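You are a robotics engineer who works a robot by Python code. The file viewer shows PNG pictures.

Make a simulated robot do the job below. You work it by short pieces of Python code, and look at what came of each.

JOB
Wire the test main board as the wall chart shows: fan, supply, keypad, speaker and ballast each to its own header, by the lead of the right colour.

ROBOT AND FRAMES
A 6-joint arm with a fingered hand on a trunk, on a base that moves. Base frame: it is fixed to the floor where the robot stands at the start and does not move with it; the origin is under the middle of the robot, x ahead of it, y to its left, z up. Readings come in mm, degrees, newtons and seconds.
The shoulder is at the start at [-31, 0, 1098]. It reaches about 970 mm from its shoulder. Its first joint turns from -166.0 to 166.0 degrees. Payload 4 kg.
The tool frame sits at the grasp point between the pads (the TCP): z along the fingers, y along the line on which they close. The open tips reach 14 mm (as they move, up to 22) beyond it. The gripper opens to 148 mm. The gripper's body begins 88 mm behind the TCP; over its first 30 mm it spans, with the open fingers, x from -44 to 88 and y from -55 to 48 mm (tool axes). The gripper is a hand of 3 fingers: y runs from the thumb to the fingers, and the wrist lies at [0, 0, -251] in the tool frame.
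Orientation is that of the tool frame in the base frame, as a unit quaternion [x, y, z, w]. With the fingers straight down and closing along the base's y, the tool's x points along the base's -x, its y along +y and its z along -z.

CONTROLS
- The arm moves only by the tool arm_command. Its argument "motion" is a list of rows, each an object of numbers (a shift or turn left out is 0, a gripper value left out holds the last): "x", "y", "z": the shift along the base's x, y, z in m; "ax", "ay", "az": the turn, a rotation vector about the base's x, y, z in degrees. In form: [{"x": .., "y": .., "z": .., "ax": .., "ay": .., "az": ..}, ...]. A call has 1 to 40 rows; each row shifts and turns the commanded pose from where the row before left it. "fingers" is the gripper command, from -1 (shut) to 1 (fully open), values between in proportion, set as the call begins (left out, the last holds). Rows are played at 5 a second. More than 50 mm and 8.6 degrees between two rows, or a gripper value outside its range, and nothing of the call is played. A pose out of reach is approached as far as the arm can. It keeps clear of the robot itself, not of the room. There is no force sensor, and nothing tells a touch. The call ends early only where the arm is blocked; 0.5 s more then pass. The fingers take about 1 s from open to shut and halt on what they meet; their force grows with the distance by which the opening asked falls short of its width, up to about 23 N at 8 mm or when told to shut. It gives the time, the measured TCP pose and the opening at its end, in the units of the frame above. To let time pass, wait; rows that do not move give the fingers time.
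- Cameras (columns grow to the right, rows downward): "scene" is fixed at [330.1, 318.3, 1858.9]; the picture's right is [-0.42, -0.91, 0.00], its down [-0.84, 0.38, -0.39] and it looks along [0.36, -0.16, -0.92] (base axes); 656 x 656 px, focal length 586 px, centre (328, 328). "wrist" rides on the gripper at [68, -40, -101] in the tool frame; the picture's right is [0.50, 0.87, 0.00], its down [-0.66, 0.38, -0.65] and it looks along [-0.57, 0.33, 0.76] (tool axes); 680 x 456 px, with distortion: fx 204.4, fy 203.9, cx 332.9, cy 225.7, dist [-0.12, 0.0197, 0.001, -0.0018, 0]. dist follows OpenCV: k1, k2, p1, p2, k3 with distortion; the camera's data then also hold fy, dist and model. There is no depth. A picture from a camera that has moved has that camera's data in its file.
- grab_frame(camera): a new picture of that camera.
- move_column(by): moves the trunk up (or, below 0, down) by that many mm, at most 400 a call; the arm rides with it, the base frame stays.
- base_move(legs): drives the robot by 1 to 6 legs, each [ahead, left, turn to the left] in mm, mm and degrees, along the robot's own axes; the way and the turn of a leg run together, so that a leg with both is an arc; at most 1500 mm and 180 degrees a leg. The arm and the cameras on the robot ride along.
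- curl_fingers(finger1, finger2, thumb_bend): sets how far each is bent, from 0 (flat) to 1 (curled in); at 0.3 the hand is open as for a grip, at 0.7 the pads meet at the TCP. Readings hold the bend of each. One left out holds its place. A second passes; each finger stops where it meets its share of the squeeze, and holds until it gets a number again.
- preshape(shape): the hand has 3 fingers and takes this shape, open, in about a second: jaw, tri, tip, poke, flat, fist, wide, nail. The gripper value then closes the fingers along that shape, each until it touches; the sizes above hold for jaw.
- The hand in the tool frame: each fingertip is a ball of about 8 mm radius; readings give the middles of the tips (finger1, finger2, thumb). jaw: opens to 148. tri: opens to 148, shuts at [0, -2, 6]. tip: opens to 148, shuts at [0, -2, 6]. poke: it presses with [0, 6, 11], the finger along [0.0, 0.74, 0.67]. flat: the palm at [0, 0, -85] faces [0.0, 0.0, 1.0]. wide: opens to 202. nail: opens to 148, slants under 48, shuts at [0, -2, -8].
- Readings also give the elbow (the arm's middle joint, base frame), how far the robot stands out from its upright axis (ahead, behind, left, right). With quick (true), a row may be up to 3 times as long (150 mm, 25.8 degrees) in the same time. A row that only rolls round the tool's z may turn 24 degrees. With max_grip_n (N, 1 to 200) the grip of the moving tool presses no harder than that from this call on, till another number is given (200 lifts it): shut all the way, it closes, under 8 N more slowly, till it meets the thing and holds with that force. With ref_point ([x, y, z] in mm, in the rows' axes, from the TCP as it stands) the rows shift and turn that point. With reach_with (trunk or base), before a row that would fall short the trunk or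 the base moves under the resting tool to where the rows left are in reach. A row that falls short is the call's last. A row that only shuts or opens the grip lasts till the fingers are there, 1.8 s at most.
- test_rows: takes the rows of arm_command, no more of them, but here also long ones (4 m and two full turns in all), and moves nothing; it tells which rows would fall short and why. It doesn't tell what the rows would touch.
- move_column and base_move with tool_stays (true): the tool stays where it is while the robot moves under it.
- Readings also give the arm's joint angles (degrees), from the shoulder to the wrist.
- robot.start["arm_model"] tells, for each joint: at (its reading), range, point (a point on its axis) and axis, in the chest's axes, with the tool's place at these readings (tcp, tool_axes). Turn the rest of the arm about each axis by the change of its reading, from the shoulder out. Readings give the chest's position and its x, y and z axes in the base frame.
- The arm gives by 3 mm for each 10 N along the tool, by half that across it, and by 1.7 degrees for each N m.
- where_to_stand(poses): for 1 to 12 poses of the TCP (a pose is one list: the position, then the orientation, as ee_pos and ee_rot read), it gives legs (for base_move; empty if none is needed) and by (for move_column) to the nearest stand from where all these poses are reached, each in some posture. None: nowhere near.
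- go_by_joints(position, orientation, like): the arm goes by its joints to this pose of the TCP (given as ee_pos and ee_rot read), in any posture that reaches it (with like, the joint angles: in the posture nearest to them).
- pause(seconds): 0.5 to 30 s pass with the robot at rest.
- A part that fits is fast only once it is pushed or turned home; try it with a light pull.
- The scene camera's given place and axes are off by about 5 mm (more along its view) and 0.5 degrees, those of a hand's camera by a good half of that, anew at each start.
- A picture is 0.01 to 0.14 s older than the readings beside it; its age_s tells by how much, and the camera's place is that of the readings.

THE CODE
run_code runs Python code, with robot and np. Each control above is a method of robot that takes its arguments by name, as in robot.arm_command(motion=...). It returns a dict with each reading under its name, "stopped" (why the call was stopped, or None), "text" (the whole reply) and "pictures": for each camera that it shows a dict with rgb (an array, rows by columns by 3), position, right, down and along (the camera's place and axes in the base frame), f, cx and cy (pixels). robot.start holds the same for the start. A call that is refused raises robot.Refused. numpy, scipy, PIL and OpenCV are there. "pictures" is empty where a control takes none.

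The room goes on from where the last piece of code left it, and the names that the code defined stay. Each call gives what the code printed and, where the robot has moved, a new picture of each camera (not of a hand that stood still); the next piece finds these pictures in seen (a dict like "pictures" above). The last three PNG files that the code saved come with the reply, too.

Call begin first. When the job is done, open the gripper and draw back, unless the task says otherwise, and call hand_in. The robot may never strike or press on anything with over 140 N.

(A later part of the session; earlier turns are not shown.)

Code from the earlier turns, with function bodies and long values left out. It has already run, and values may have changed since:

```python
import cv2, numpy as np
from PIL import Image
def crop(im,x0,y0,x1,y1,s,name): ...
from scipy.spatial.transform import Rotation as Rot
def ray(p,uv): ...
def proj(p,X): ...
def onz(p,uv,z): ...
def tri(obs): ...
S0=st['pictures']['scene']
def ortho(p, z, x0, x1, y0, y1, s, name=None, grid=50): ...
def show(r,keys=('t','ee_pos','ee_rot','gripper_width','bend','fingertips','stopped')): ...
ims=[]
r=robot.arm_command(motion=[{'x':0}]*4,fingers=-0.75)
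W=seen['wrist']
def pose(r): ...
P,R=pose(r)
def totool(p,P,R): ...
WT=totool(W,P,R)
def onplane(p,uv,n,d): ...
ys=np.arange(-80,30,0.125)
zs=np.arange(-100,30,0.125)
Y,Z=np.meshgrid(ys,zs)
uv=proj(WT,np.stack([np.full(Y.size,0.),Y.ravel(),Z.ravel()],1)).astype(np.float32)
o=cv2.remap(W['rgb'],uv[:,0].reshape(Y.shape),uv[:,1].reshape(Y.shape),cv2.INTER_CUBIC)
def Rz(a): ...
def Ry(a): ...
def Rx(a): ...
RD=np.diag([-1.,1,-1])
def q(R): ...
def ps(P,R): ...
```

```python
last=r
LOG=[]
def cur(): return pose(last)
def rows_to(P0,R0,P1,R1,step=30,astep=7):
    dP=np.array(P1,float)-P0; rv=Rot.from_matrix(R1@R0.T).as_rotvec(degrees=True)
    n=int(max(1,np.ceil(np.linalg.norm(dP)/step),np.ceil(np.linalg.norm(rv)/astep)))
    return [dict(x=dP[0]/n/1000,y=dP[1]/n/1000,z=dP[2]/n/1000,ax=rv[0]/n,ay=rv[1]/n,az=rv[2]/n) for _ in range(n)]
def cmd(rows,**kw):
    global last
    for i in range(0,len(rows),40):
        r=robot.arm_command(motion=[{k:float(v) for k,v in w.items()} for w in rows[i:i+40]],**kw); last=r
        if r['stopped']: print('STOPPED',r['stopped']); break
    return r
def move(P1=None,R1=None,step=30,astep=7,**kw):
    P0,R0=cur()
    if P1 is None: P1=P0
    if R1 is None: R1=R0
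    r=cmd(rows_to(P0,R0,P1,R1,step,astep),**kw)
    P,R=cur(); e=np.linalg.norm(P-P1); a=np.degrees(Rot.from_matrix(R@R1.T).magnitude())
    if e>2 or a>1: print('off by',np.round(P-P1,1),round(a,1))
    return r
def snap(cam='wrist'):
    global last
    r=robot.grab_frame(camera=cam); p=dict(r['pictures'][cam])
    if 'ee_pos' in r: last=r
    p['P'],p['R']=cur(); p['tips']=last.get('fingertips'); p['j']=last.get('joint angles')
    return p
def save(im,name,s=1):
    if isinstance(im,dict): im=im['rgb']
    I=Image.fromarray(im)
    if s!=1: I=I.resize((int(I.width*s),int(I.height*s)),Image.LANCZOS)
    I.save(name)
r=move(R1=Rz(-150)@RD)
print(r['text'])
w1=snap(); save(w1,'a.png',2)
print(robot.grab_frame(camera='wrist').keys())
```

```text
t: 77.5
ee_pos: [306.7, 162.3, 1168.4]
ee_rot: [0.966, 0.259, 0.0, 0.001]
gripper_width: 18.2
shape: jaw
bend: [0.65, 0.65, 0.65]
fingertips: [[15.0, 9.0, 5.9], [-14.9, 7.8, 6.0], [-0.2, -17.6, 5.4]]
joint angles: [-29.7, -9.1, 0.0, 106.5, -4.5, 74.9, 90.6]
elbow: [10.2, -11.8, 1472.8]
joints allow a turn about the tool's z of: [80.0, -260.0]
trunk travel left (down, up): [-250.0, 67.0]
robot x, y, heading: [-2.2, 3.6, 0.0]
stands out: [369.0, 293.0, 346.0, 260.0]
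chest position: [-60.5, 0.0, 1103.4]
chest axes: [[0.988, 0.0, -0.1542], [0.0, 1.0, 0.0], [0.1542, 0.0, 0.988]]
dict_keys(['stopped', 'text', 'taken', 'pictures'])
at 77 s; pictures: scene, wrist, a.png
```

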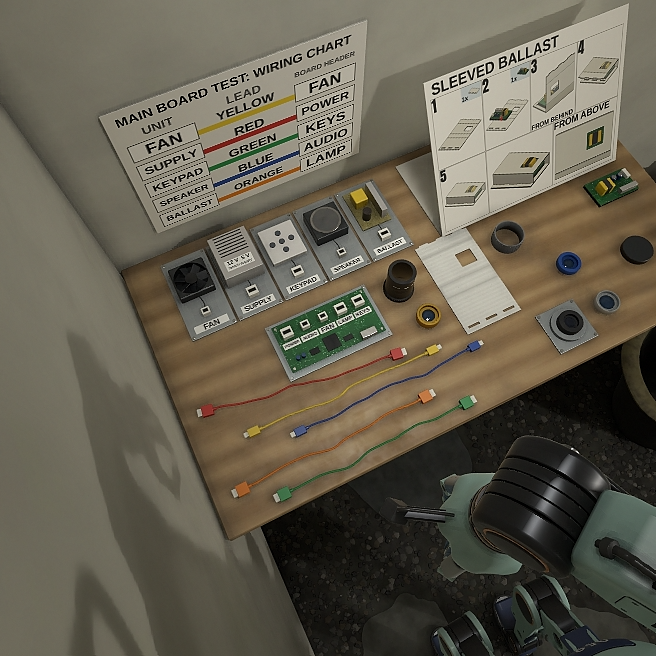

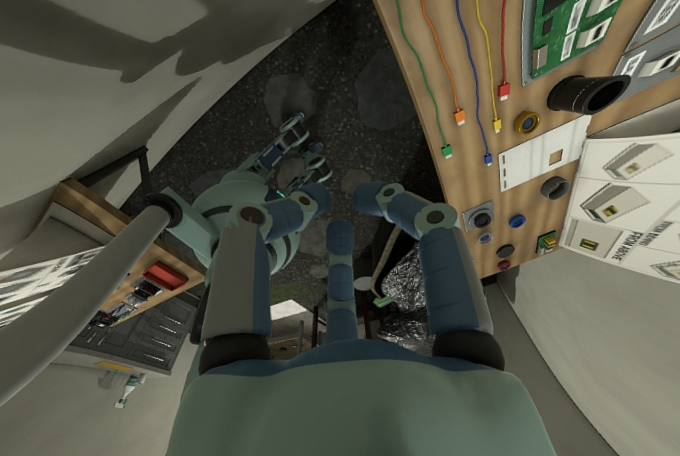

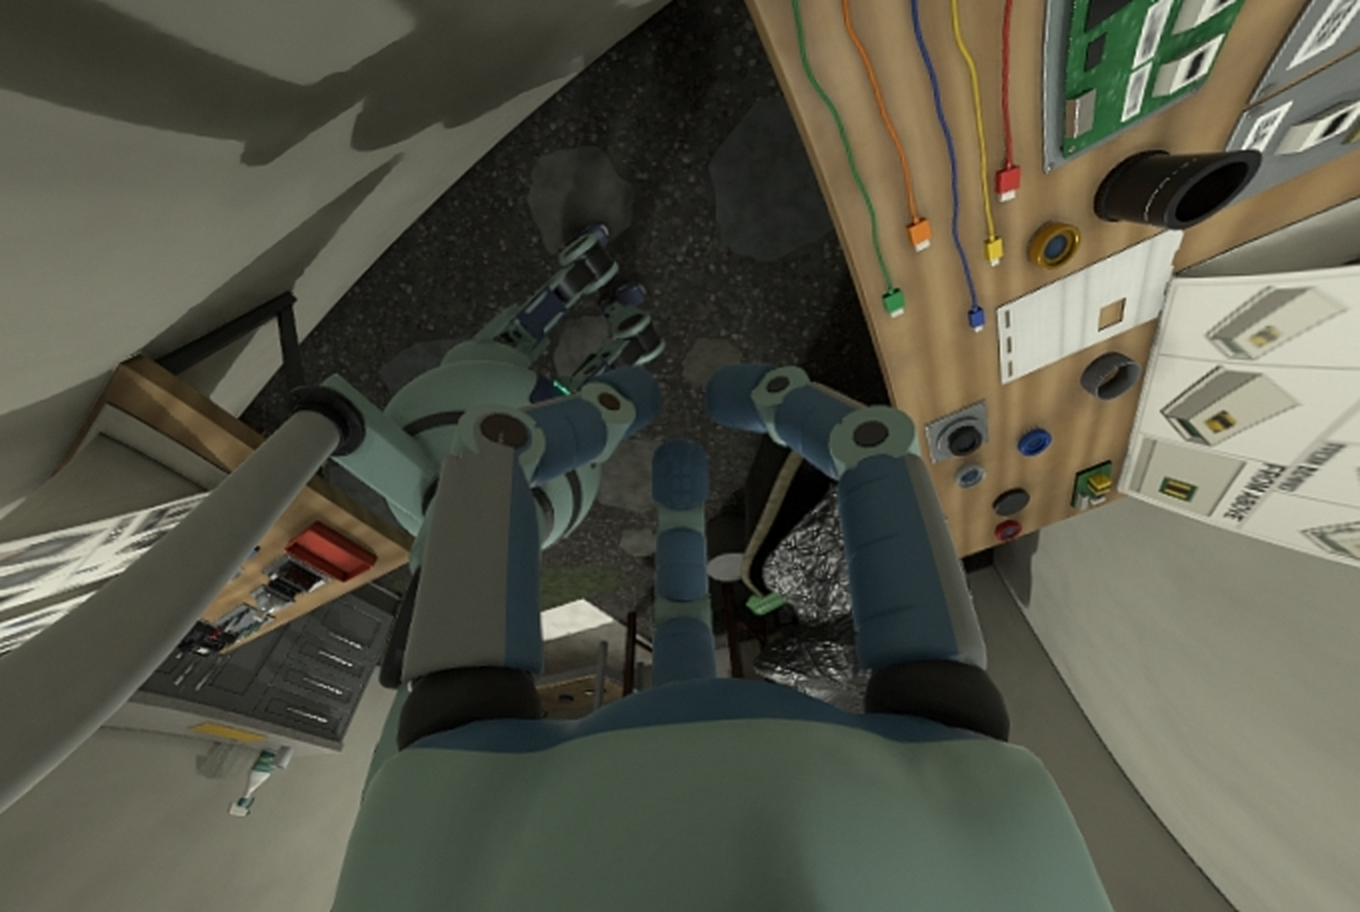

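```python
r=move(P1=[200,290,1150],R1=Rz(-170)@RD,fingers=1)
w2=snap()
print(r['text'])
# reproject on plane y=0 (side view)
xs=np.arange(-400,700,1.5);zs=np.arange(1300,-50,-1.5)
X,Z=np.meshgrid(xs,zs)
PP=np.stack([X.ravel(),np.full(X.size,0.),Z.ravel()],1)
uv=proj(w2,PP).astype(np.float32)
c=(PP-w2['position']);cc=c@w2['along']/np.linalg.norm(c,axis=1);uv[cc<0.35]=-10
o=cv2.remap(w2['rgb'],uv[:,0].reshape(X.shape),uv[:,1].reshape(X.shape),cv2.INTER_CUBIC)
o=np.clip(o*1.6,0,255).astype(np.uint8)
for x in range(-400,700,100):
    for z in range(0,1300,100):
        cv2.drawMarker(o,(int((x+400)/1.5),int((1300-z)/1.5)),(255,255,0) if x else (255,0,0),0,7,1)
        if x==-400: cv2.putText(o,str(z),(5,int((1300-z)/1.5)),0,0.4,(255,255,0),1)
save(o,'a.png')
```

```text
off by [-3.  -0.6 -2.1] 0.6
t: 79.1
ee_pos: [197.0, 289.4, 1147.9]
ee_rot: [0.996, 0.091, 0.003, 0.0]
gripper_width: 147.9
shape: jaw
bend: [0.3, 0.3, 0.3]
fingertips: [[70.4, 40.6, 5.6], [-71.4, 40.6, 6.3], [0.4, -81.8, 5.9]]
joint angles: [-58.3, -6.6, 0.0, 110.2, -8.2, 71.7, 140.1]
elbow: [25.3, -7.7, 1468.3]
joints allow a turn about the tool's z of: [30.0, -310.0]
trunk travel left (down, up): [-250.0, 67.0]
robot x, y, heading: [-2.2, 3.6, 0.0]
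stands out: [287.0, 293.0, 381.0, 260.0]
chest position: [-60.6, -0.1, 1103.4]
chest axes: [[0.9881, 0.0, -0.1541], [0.0, 1.0, 0.0001], [0.1541, -0.0001, 0.9881]]
at 79 s; pictures: scene, wrist, a.png
```

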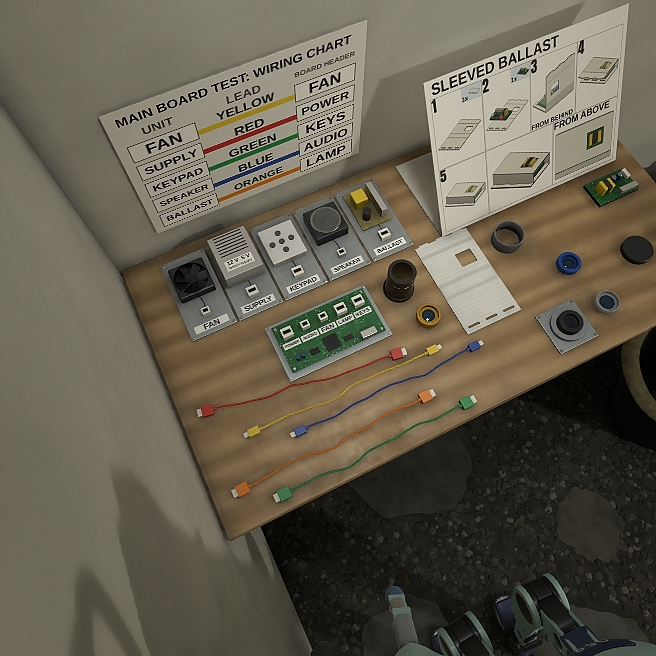

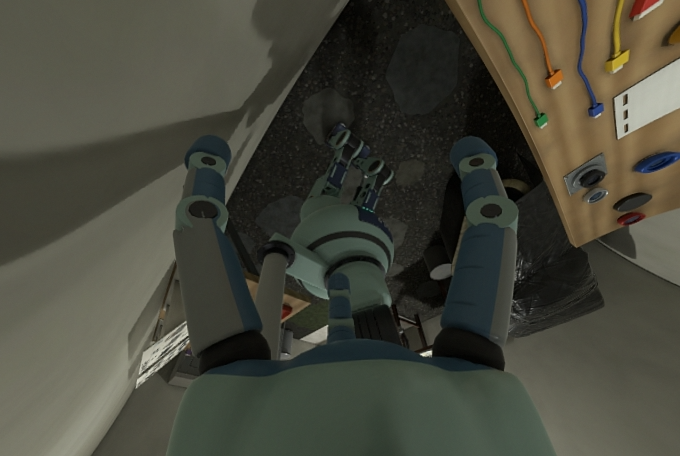

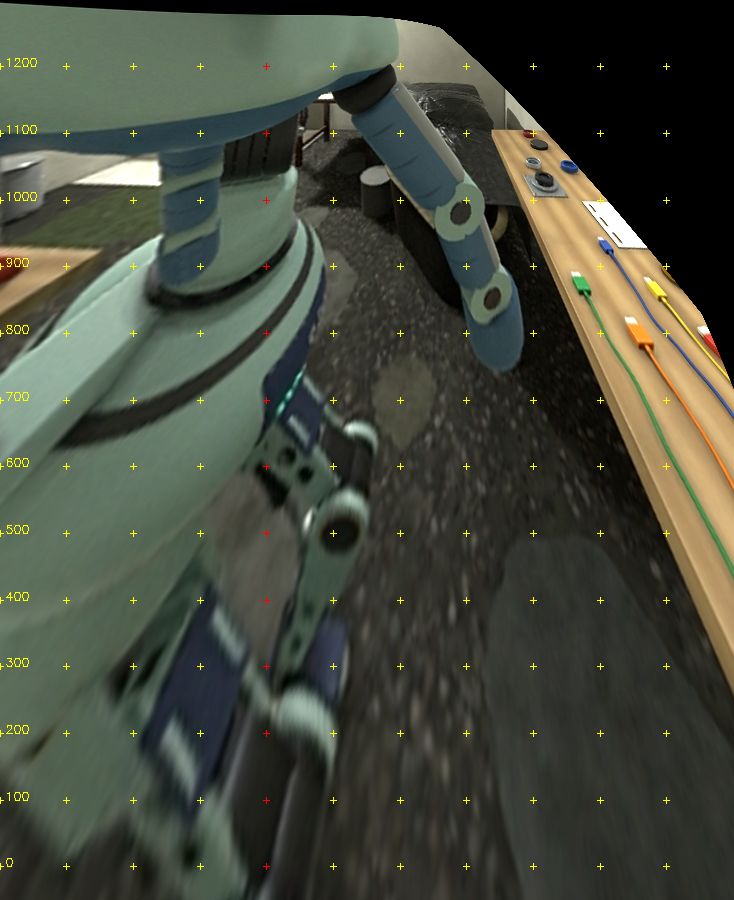

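```python
print(onz(S0,[(262,530),(310,654)],0))
r=move(P1=[300,140,1150],R1=Rz(-30)@RD)
r=robot.base_move(legs=[[260,25,0]]); last=r
print(r['text'])
```

```text
[[531.89671315 444.13215083   0.        ]
 [172.41082795 445.65660555   0.        ]]
off by [2.4 0.6 1.5] 0.4
t: 85.8
ee_pos: [559.5, 165.6, 1153.5]
ee_rot: [0.261, 0.965, -0.002, 0.001]
gripper_width: 147.9
shape: jaw
bend: [0.3, 0.3, 0.3]
fingertips: [[70.4, 40.6, 5.6], [-71.4, 40.6, 6.3], [0.4, -81.8, 5.9]]
joint angles: [-26.4, -10.7, 0.0, 110.6, -4.3, 72.3, -32.1]
elbow: [256.7, 8.4, 1472.8]
trunk travel left (down, up): [-250.0, 67.0]
robot x, y, heading: [257.5, 24.1, 0.1]
stands out: [394.0, 292.0, 346.0, 260.0]
chest position: [198.1, 24.3, 1103.6]
chest axes: [[0.988, 0.0036, -0.1546], [-0.0037, 1.0, 0.0], [0.1546, 0.0006, 0.988]]
at 86 s; pictures: scene, wrist
```

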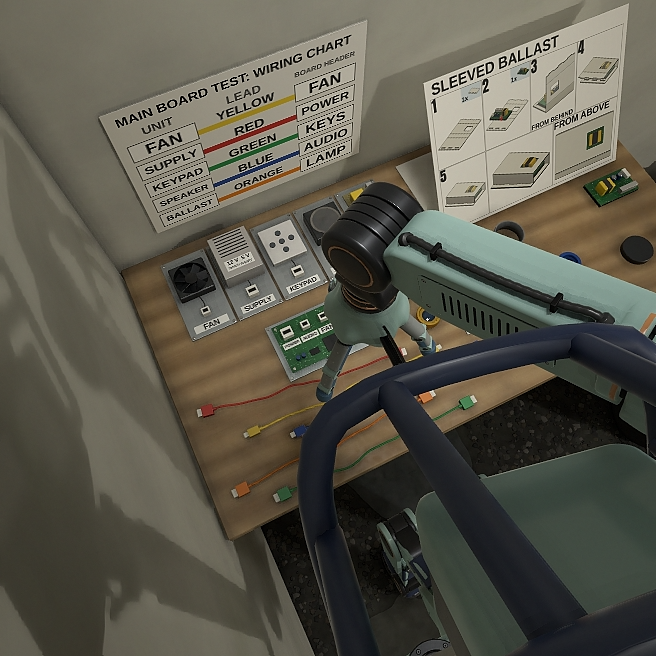

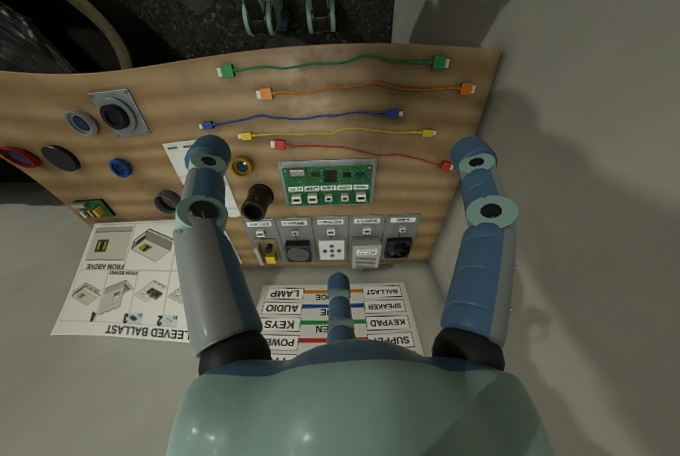

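```python
V=[]
R30=Rz(-30)@RD
for P1,R1 in [([640,160,1000],R30),([720,160,945],R30),([720,220,945],Rz(-60)@RD),([700,130,945],Rz(0)@RD),([740,160,945],Rz(-120)@RD),([740,160,945],Rz(60)@RD),([700,160,945],R30)]:
    move(P1,R1); robot.pause(seconds=0.5); last=robot.pause(seconds=0.5)
    w=snap(); V.append(w)
    t=totool(w,w['P'],w['R']); print(np.round(w['P'],1),np.round(t['position'],2),np.round(t['along'],4),np.round(t['right'],4),w['j'])
save(V[1],'a.png',2);save(V[4],'b.png',2)
```

```text
off by [-1.2  2.3 -0.2] 0.4
[638.9 162.1 999.9] [  67.38  -40.89 -103.06] [-0.5644  0.3272  0.7579] [ 0.5006  0.8657 -0.0009] [-19.3, 8.6, 0.0, 113.4, -4.0, 49.8, -37.8]
off by [ 2.8 -3.7  1. ] 0.4
[722.9 156.3 946.2] [  69.49  -40.43 -102.33] [-0.5659  0.3277  0.7565] [5.018e-01 8.650e-01 7.000e-04] [-15.1, 22.9, 0.0, 100.2, -2.8, 48.3, -43.3]
off by [-2.3  0.2 -0.5] 0.3
[718.9 220.3 944.8] [  67.82  -39.96 -103.16] [-0.5647  0.3276  0.7574] [ 5.012e-01  8.653e-01 -6.000e-04] [-22.3, 25.4, 0.0, 96.6, -4.2, 49.6, -5.0]
off by [ 0.1  3.4 -3.6] 0.3
[700.1 133.2 941.5] [  68.57  -38.87 -102.88] [-0.5632  0.327   0.7589] [ 0.5008  0.8655 -0.0013] [-13.4, 19.9, 0.0, 106.1, -3.2, 45.5, -74.4]
off by [-1.3 -0.9  2.6] 0.2
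[738.6 159.  947.7] [  69.69  -39.13 -103.14] [-0.5686  0.3245  0.7558] [0.4978 0.8673 0.0023] [-15.2, 24.9, 0.0, 96.1, -3.1, 50.4, 47.0]
[740.5 158.7 944.9] [  67.91  -39.87 -100.35] [-0.567   0.3261  0.7564] [ 4.983e-01  8.670e-01 -3.000e-04] [-15.1, 25.5, 0.0, 95.6, -3.2, 50.4, -132.5]
[701.1 159.6 944.2] [  67.78  -39.28 -103.07] [-0.5668  0.326   0.7566] [0.5009 0.8655 0.002 ] [-16.2, 20.8, 0.0, 104.2, -3.0, 46.5, -41.9]
at 112 s; pictures: scene, wrist, a.png, b.png
```

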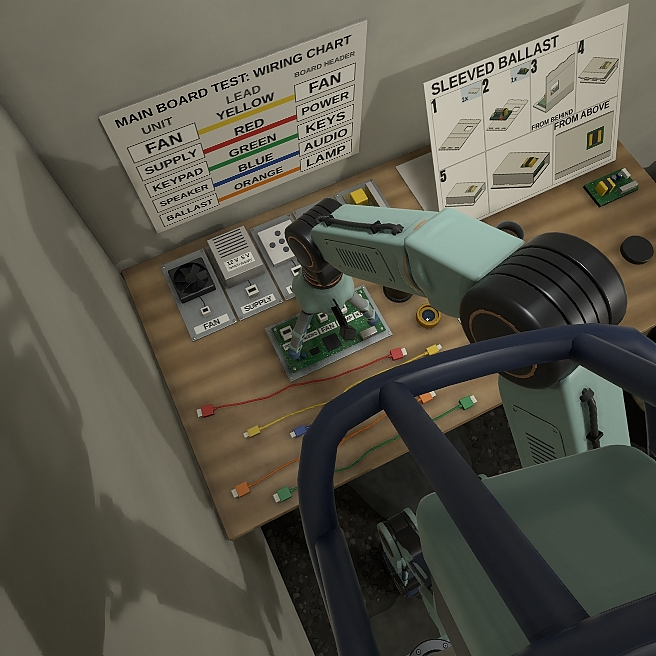

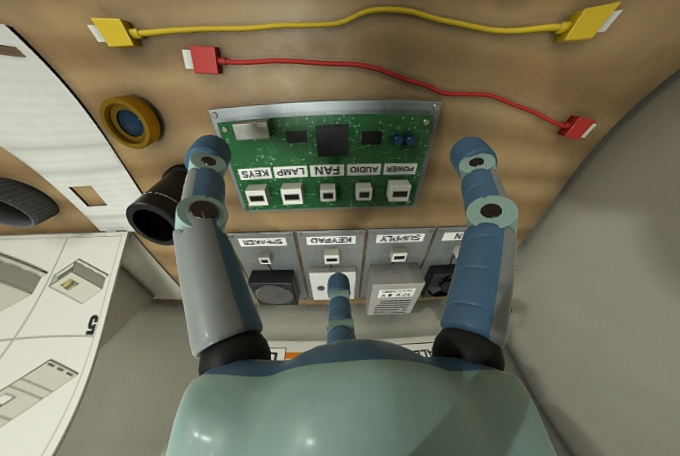

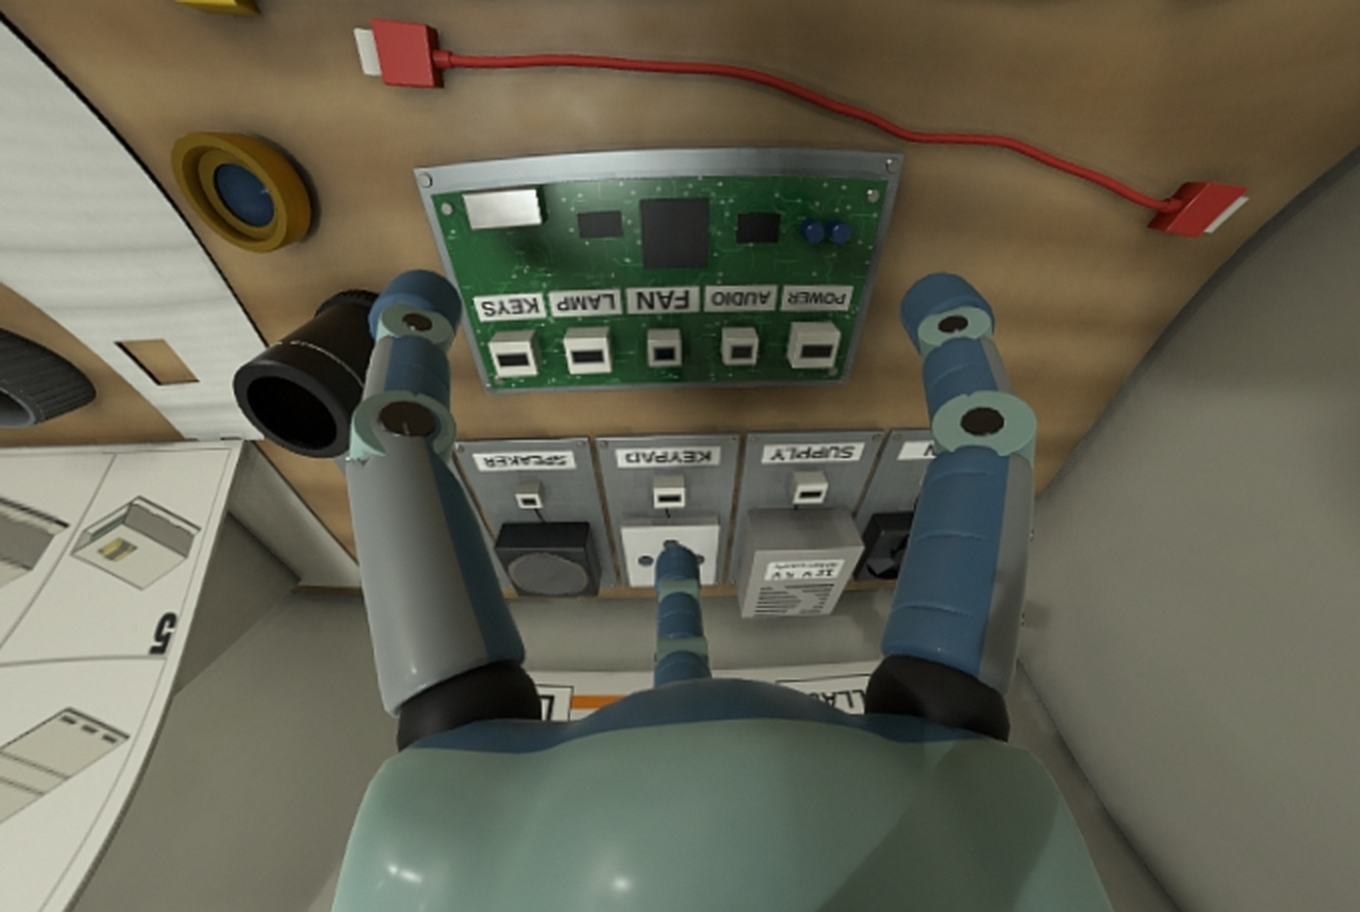

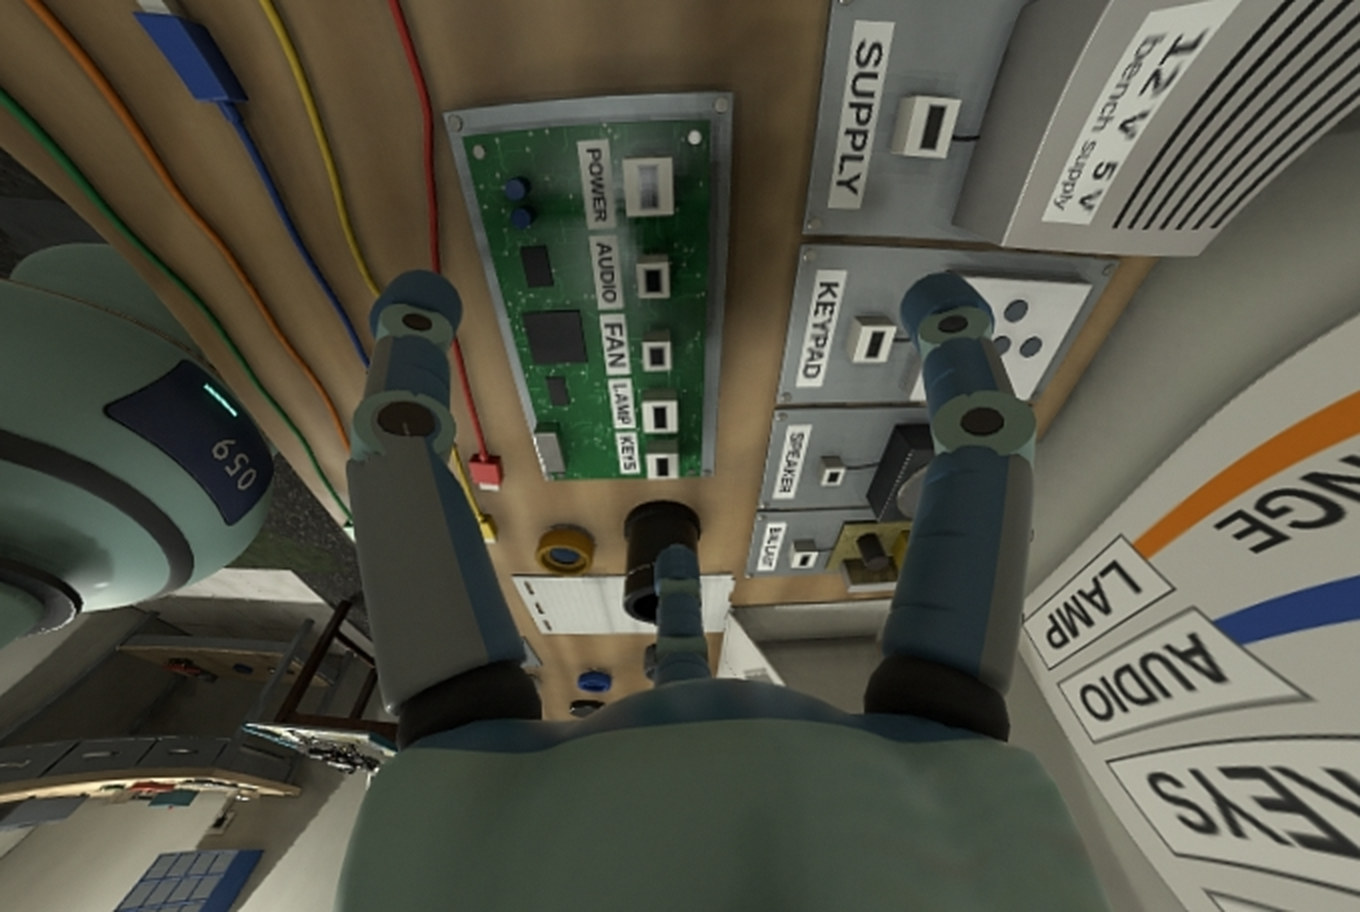

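```python
CP,CR=cur()
RES=[]
def cmd(rows,**kw):
    global last,CP,CR
    for i in range(0,len(rows),40):
        part=[{k:float(v) for k,v in w.items()} for w in rows[i:i+40]]
        r=robot.arm_command(motion=part,**kw); last=r
        for w in part:
            CP=CP+1000*np.array([w.get('x',0),w.get('y',0),w.get('z',0)])
            CR=Rot.from_rotvec([w.get('ax',0),w.get('ay',0),w.get('az',0)],degrees=True).as_matrix()@CR
        if r['stopped']:
            print('STOPPED',r['stopped']); CP,CR=cur(); break
    return r
def resid():
    P,R=cur(); return np.r_[P-CP,Rot.from_matrix(R@CR.T).as_rotvec(degrees=True)]
def move(P1=None,R1=None,step=30,astep=7,**kw):
    if P1 is None: P1=CP
    if R1 is None: R1=CR
    r=cmd(rows_to(CP,CR,P1,R1,step,astep),**kw)
    e=resid(); RES.append(e)
    if np.linalg.norm(e[:3])>4 or np.linalg.norm(e[3:])>1: print('off by',np.round(e,1))
    return r
def wait(s=0.5):
    global last
    last=robot.pause(seconds=s); return last
def snap(cam='wrist'):
    r=robot.grab_frame(camera=cam); p=dict(r['pictures'][cam])
    p['P'],p['R']=cur(); p['CP']=CP.copy(); p['CR']=CR.copy(); p['tips']=last.get('fingertips'); p['j']=last.get('joint angles')
    return p
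V2=[]
for P1,R1 in [([740,160,925],R30),([760,200,925],Rz(-60)@RD),([800,240,940],R30),([830,290,940],Rz(-30)@RD),([830,190,940],Rz(-10)@RD),([830,100,950],Rz(-45)@RD),([840,40,975],R30),([800,150,960],Ry(-25)@R30),([760,150,930],Ry(-30)@R30),([760,150,960],Rx(25)@R30),([760,150,960],Rx(-25)@R30),([700,160,945],R30)]:
    move(P1,R1); wait()
    w=snap(); V2.append(w)
    t=totool(w,w['CP'],w['CR']); print(np.round(resid(),2),np.round(t['position'],2),np.round(t['along'],4))
save(V2[0],'a.png',2);save(V2[3],'b.png',2);save(V2[8],'c.png',2)
```

```text
[-0.3   2.6   1.1  -0.36 -0.02  0.09] [  69.57  -37.51 -103.  ] [-0.5683  0.3252  0.7558]
[ 1.7   0.7   1.4  -0.3   0.17  0.16] [  68.25  -38.42 -103.3 ] [-0.567   0.3251  0.7569]
[ 0.5  -0.1   2.8  -0.36 -0.02 -0.02] [  68.01  -39.61 -102.5 ] [-0.5682  0.3243  0.7564]
[ 1.   -1.1   1.3  -0.25 -0.05 -0.02] [  68.55  -39.46 -103.2 ] [-0.5687  0.3254  0.7554]
[-0.6   2.4  -1.2  -0.34  0.03  0.02] [  69.79  -38.4  -102.1 ] [-0.5683  0.321   0.7577]
[-1.9  -0.4  -1.   -0.36  0.03 -0.03] [  69.72  -39.03 -102.1 ] [-0.5699  0.3235  0.7554]
[-0.    1.   -1.5  -0.06 -0.22 -0.13] [  69.62  -37.42 -102.5 ] [-0.5694  0.3234  0.7558]
[-0.7   0.9   3.6  -0.32  0.1  -0.11] [  69.37  -38.55 -104.31] [-0.5683  0.3229  0.7568]
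[-0.2  -2.    1.5  -0.24 -0.05 -0.06] [  66.67  -39.99 -103.77] [-0.571   0.3255  0.7536]
[ 1.6   1.7   0.7  -0.36  0.11 -0.09] [  68.03  -37.16 -103.31] [-0.5683  0.3205  0.7578]
[ 0.9   0.7   0.8  -0.22 -0.   -0.29] [  67.49  -40.1  -103.37] [-0.5677  0.3223  0.7576]
[-0.8   0.4   0.8  -0.25 -0.05  0.09] [  69.4   -37.99 -101.8 ] [-0.5689  0.324   0.7558]
at 134 s; pictures: scene, wrist, a.png, b.png, c.png
```

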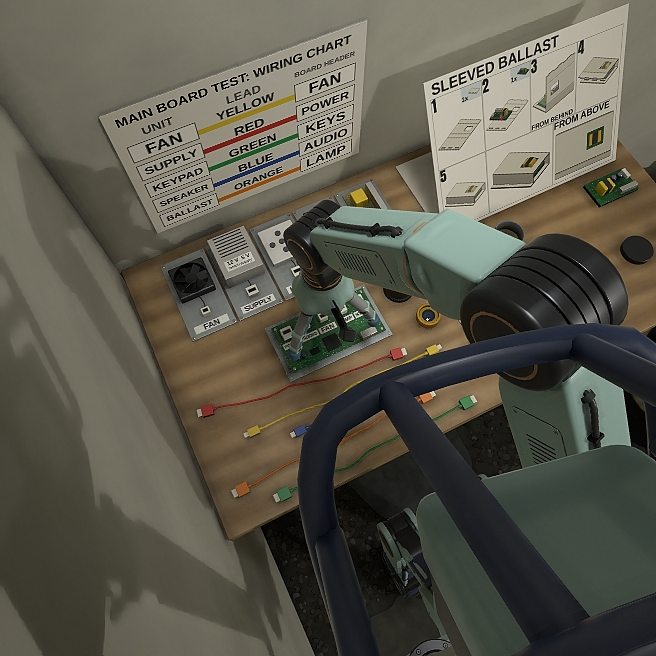

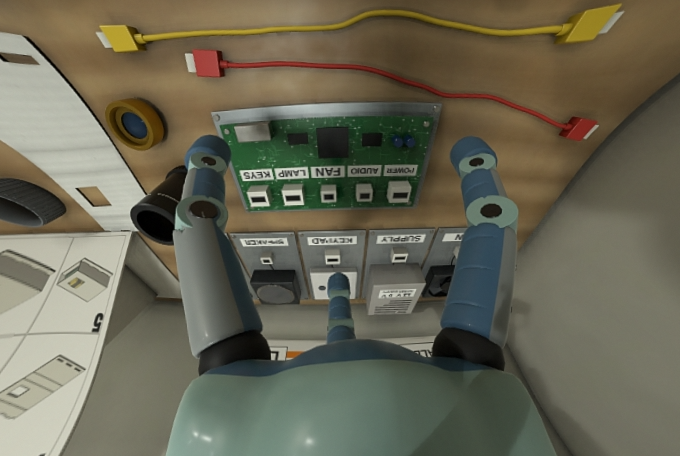

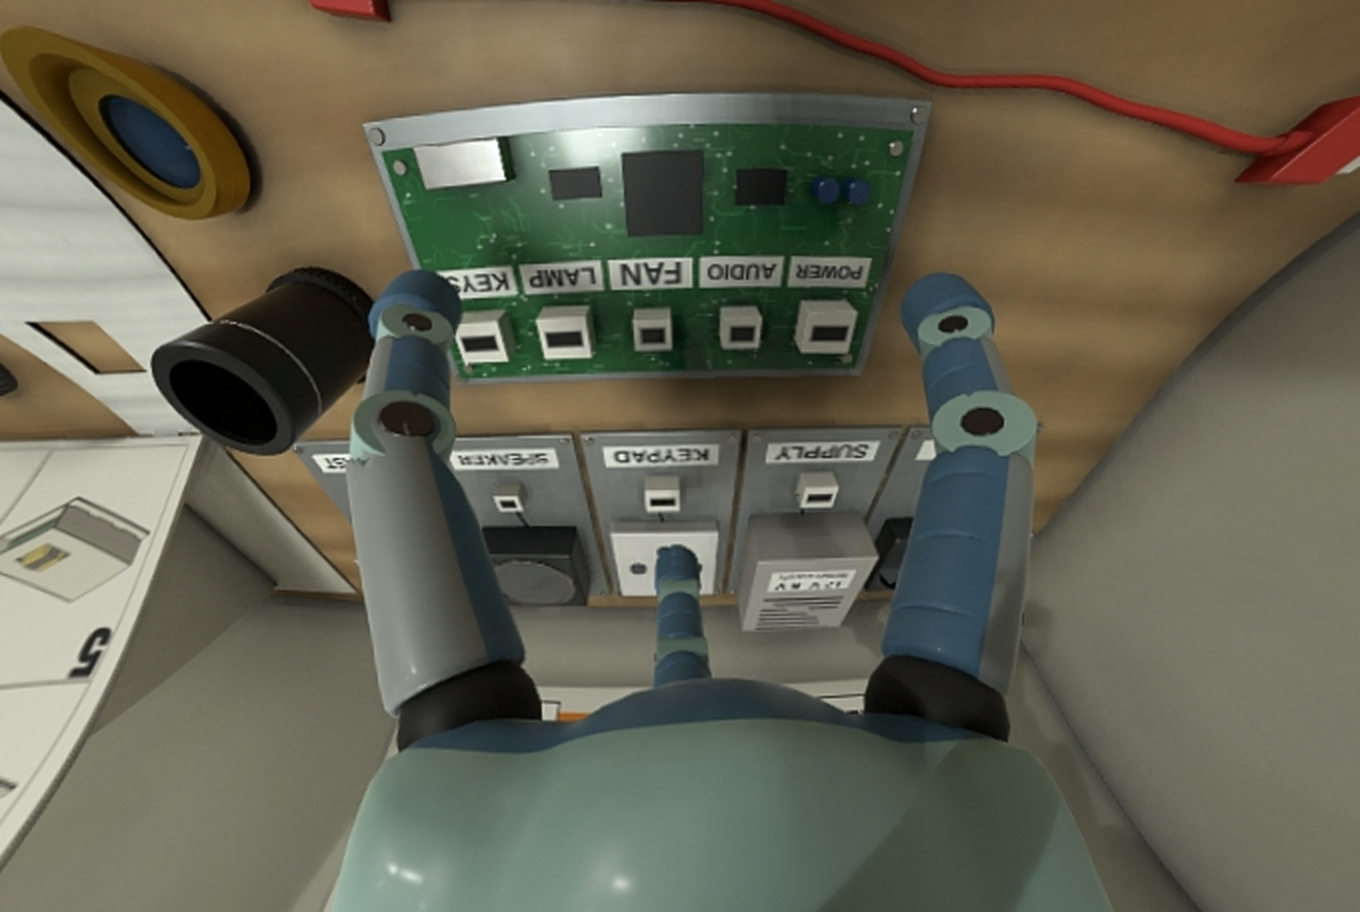

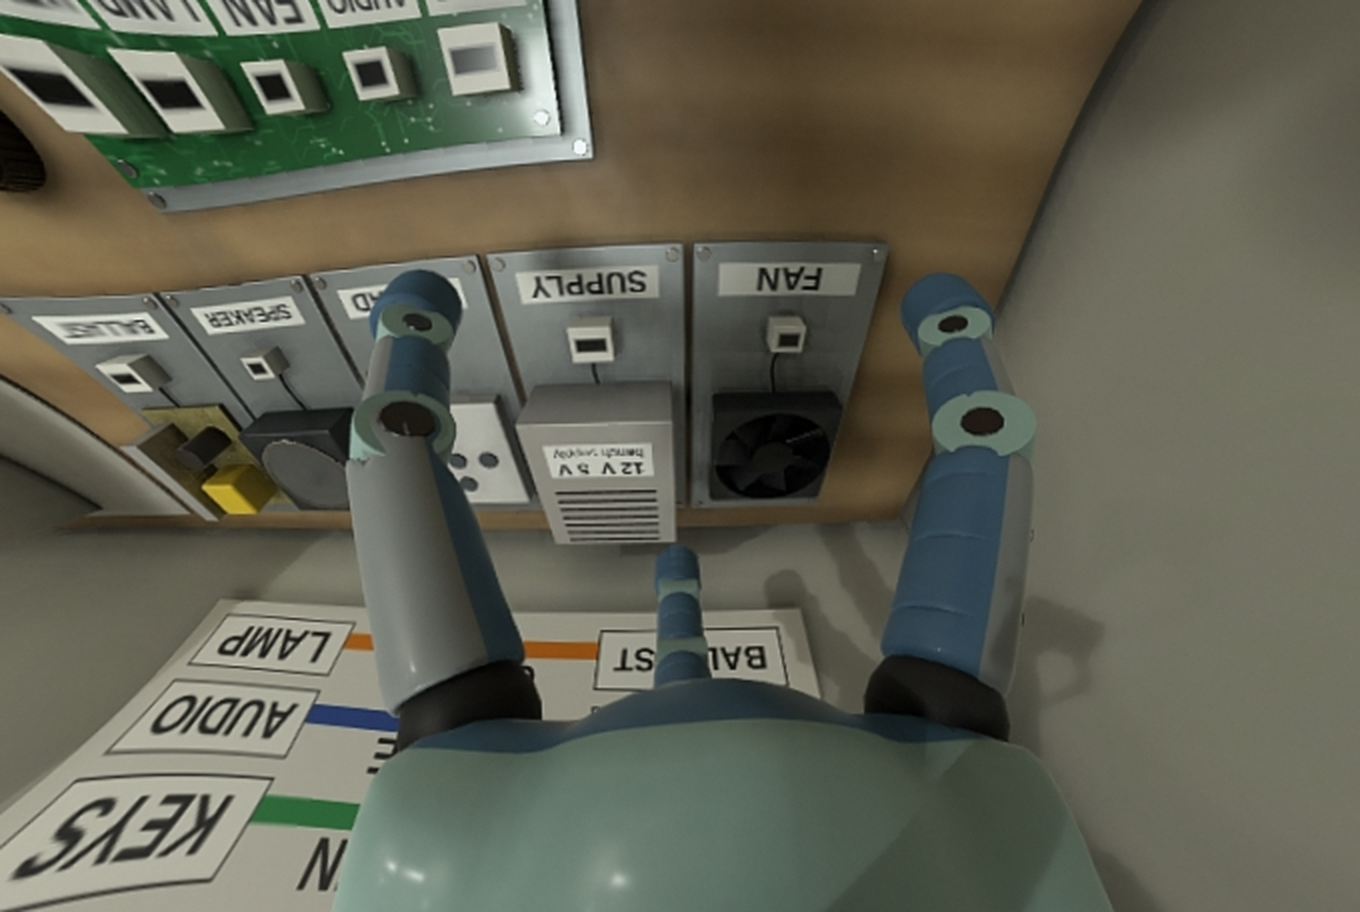

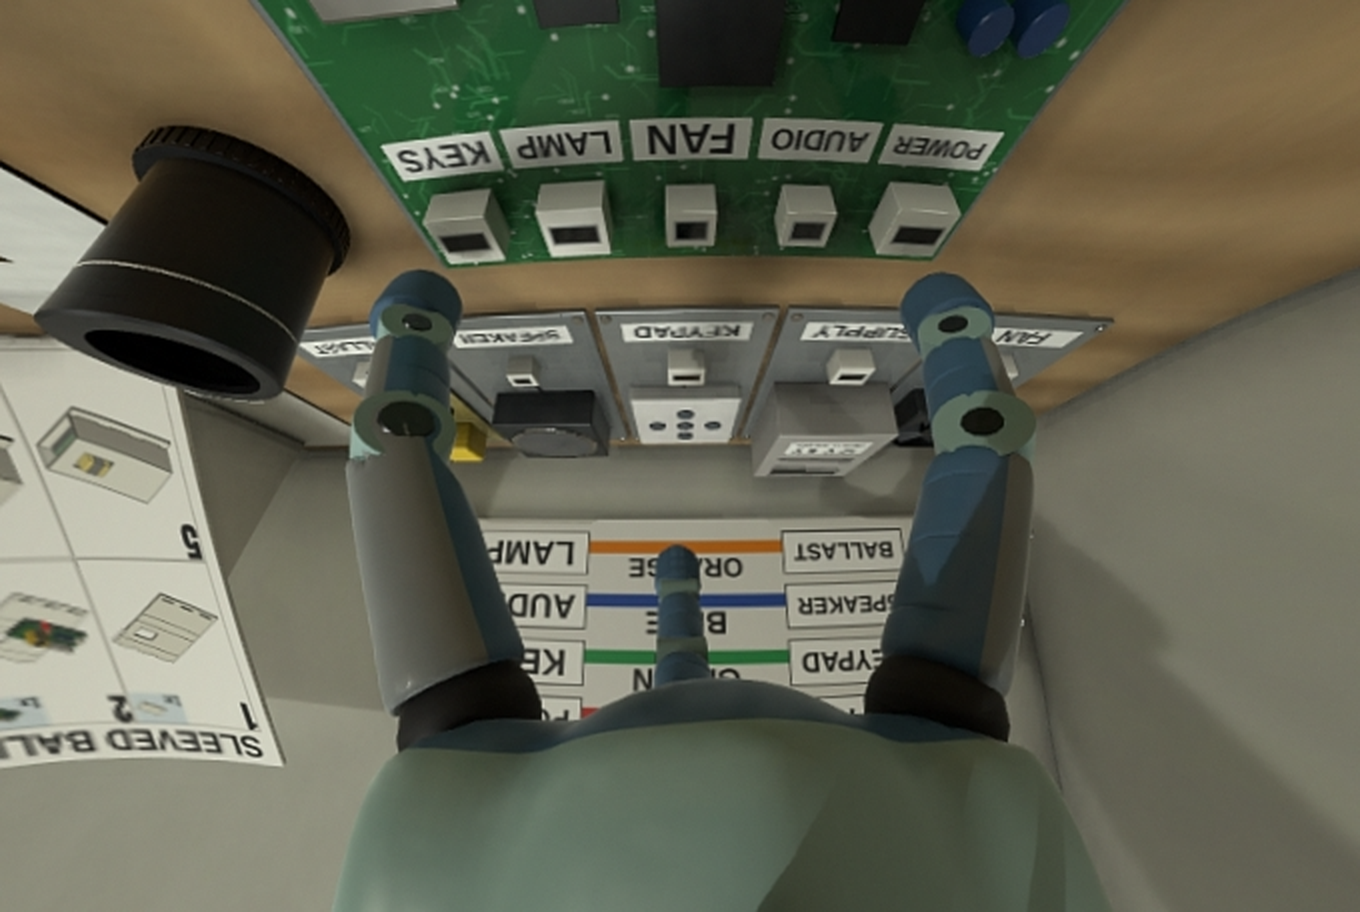

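```python
from scipy.optimize import least_squares
from scipy.sparse import lil_matrix
m=np.mean(RES,axis=0); print(np.round(m,2))
dRm=Rot.from_rotvec(m[3:],degrees=True).as_matrix()
# CR bookkeeping: the error is fixed in the tool frame (first reading) -> fix in tool frame
et=np.mean([Rot.from_matrix(w['CR'].T@w['R']).as_rotvec() for w in V2],axis=0); print(np.degrees(et))
dT=Rot.from_rotvec(et).as_matrix()
for w in V2: w['CP']=w['CP']+m[:3]; w['CR']=w['CR']@dT
CP=CP+m[:3]; CR=CR@dT
for w in V: w['CP']=w['P'];w['CR']=w['R'];w['loose']=True
ALL=V[1:]+V2
T=[totool(w,w['CP'],w['CR']) for w in V2]
he_t=np.mean([t['position'] for t in T],0)
he_R=Rot.from_matrix([np.stack([t['right'],t['down'],t['along']],1) for t in T]).mean().as_matrix()
print(he_t,he_R)
INTR=dict(f=204.4,fy=203.9,cx=332.9,cy=225.7,dist=np.array([-0.12,0.0197,0.001,-0.0018,0]))
def mkcam(P,R,rgb=None,t=None,Rh=None):
    t=he_t if t is None else t; Rh=he_R if Rh is None else Rh
    M=R@Rh
    return dict(INTR,position=P+R@t,right=M[:,0],down=M[:,1],along=M[:,2],rgb=rgb)
MASK_OPEN=np.zeros((456,680),np.uint8)
for poly in [[(182,140),(205,130),(235,140),(235,230),(275,335),(275,456),(160,456),(190,360),(170,230)],[(446,140),(470,131),(500,145),(522,205),(520,330),(560,456),(430,456),(430,330),(460,225)],[(323,268),(354,268),(360,345),(322,345)],[(160,456),(190,365),(300,338),(380,335),(525,365),(560,456)]]:
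    cv2.fillPoly(MASK_OPEN,[np.array(poly)],255)
for w in ALL:
    w['cam']=mkcam(w['CP'],w['CR'],w['rgb']); w['g']=cv2.cvtColor(w['rgb'],cv2.COLOR_RGB2GRAY).astype(np.float32); w['mask']=MASK_OPEN
a=ortho(ALL[6]['cam'],858,640,900,0,300,2.5);b=ortho(V[4]['cam'],858,640,900,0,300,2.5)
save(np.hstack([a,b]),'a.png')
a=ortho(V[5]['cam'],858,640,900,0,300,2.5);b=ortho(V2[8]['cam'],858,640,900,0,300,2.5)
save(np.hstack([a,b]),'b.png')
```

```text
[ 0.22  0.68  0.95 -0.3   0.01 -0.03]
[ 0.2463696  -0.14839499  0.01125518]
[  68.3304699   -39.80085893 -102.04505071] [[ 5.00120936e-01 -6.54831087e-01 -5.66635064e-01]
 [ 8.65955499e-01  3.78454121e-01  3.26945794e-01]
 [ 3.51105715e-04 -6.54193186e-01  7.56327410e-01]]
at 134 s; pictures: a.png, b.png
```

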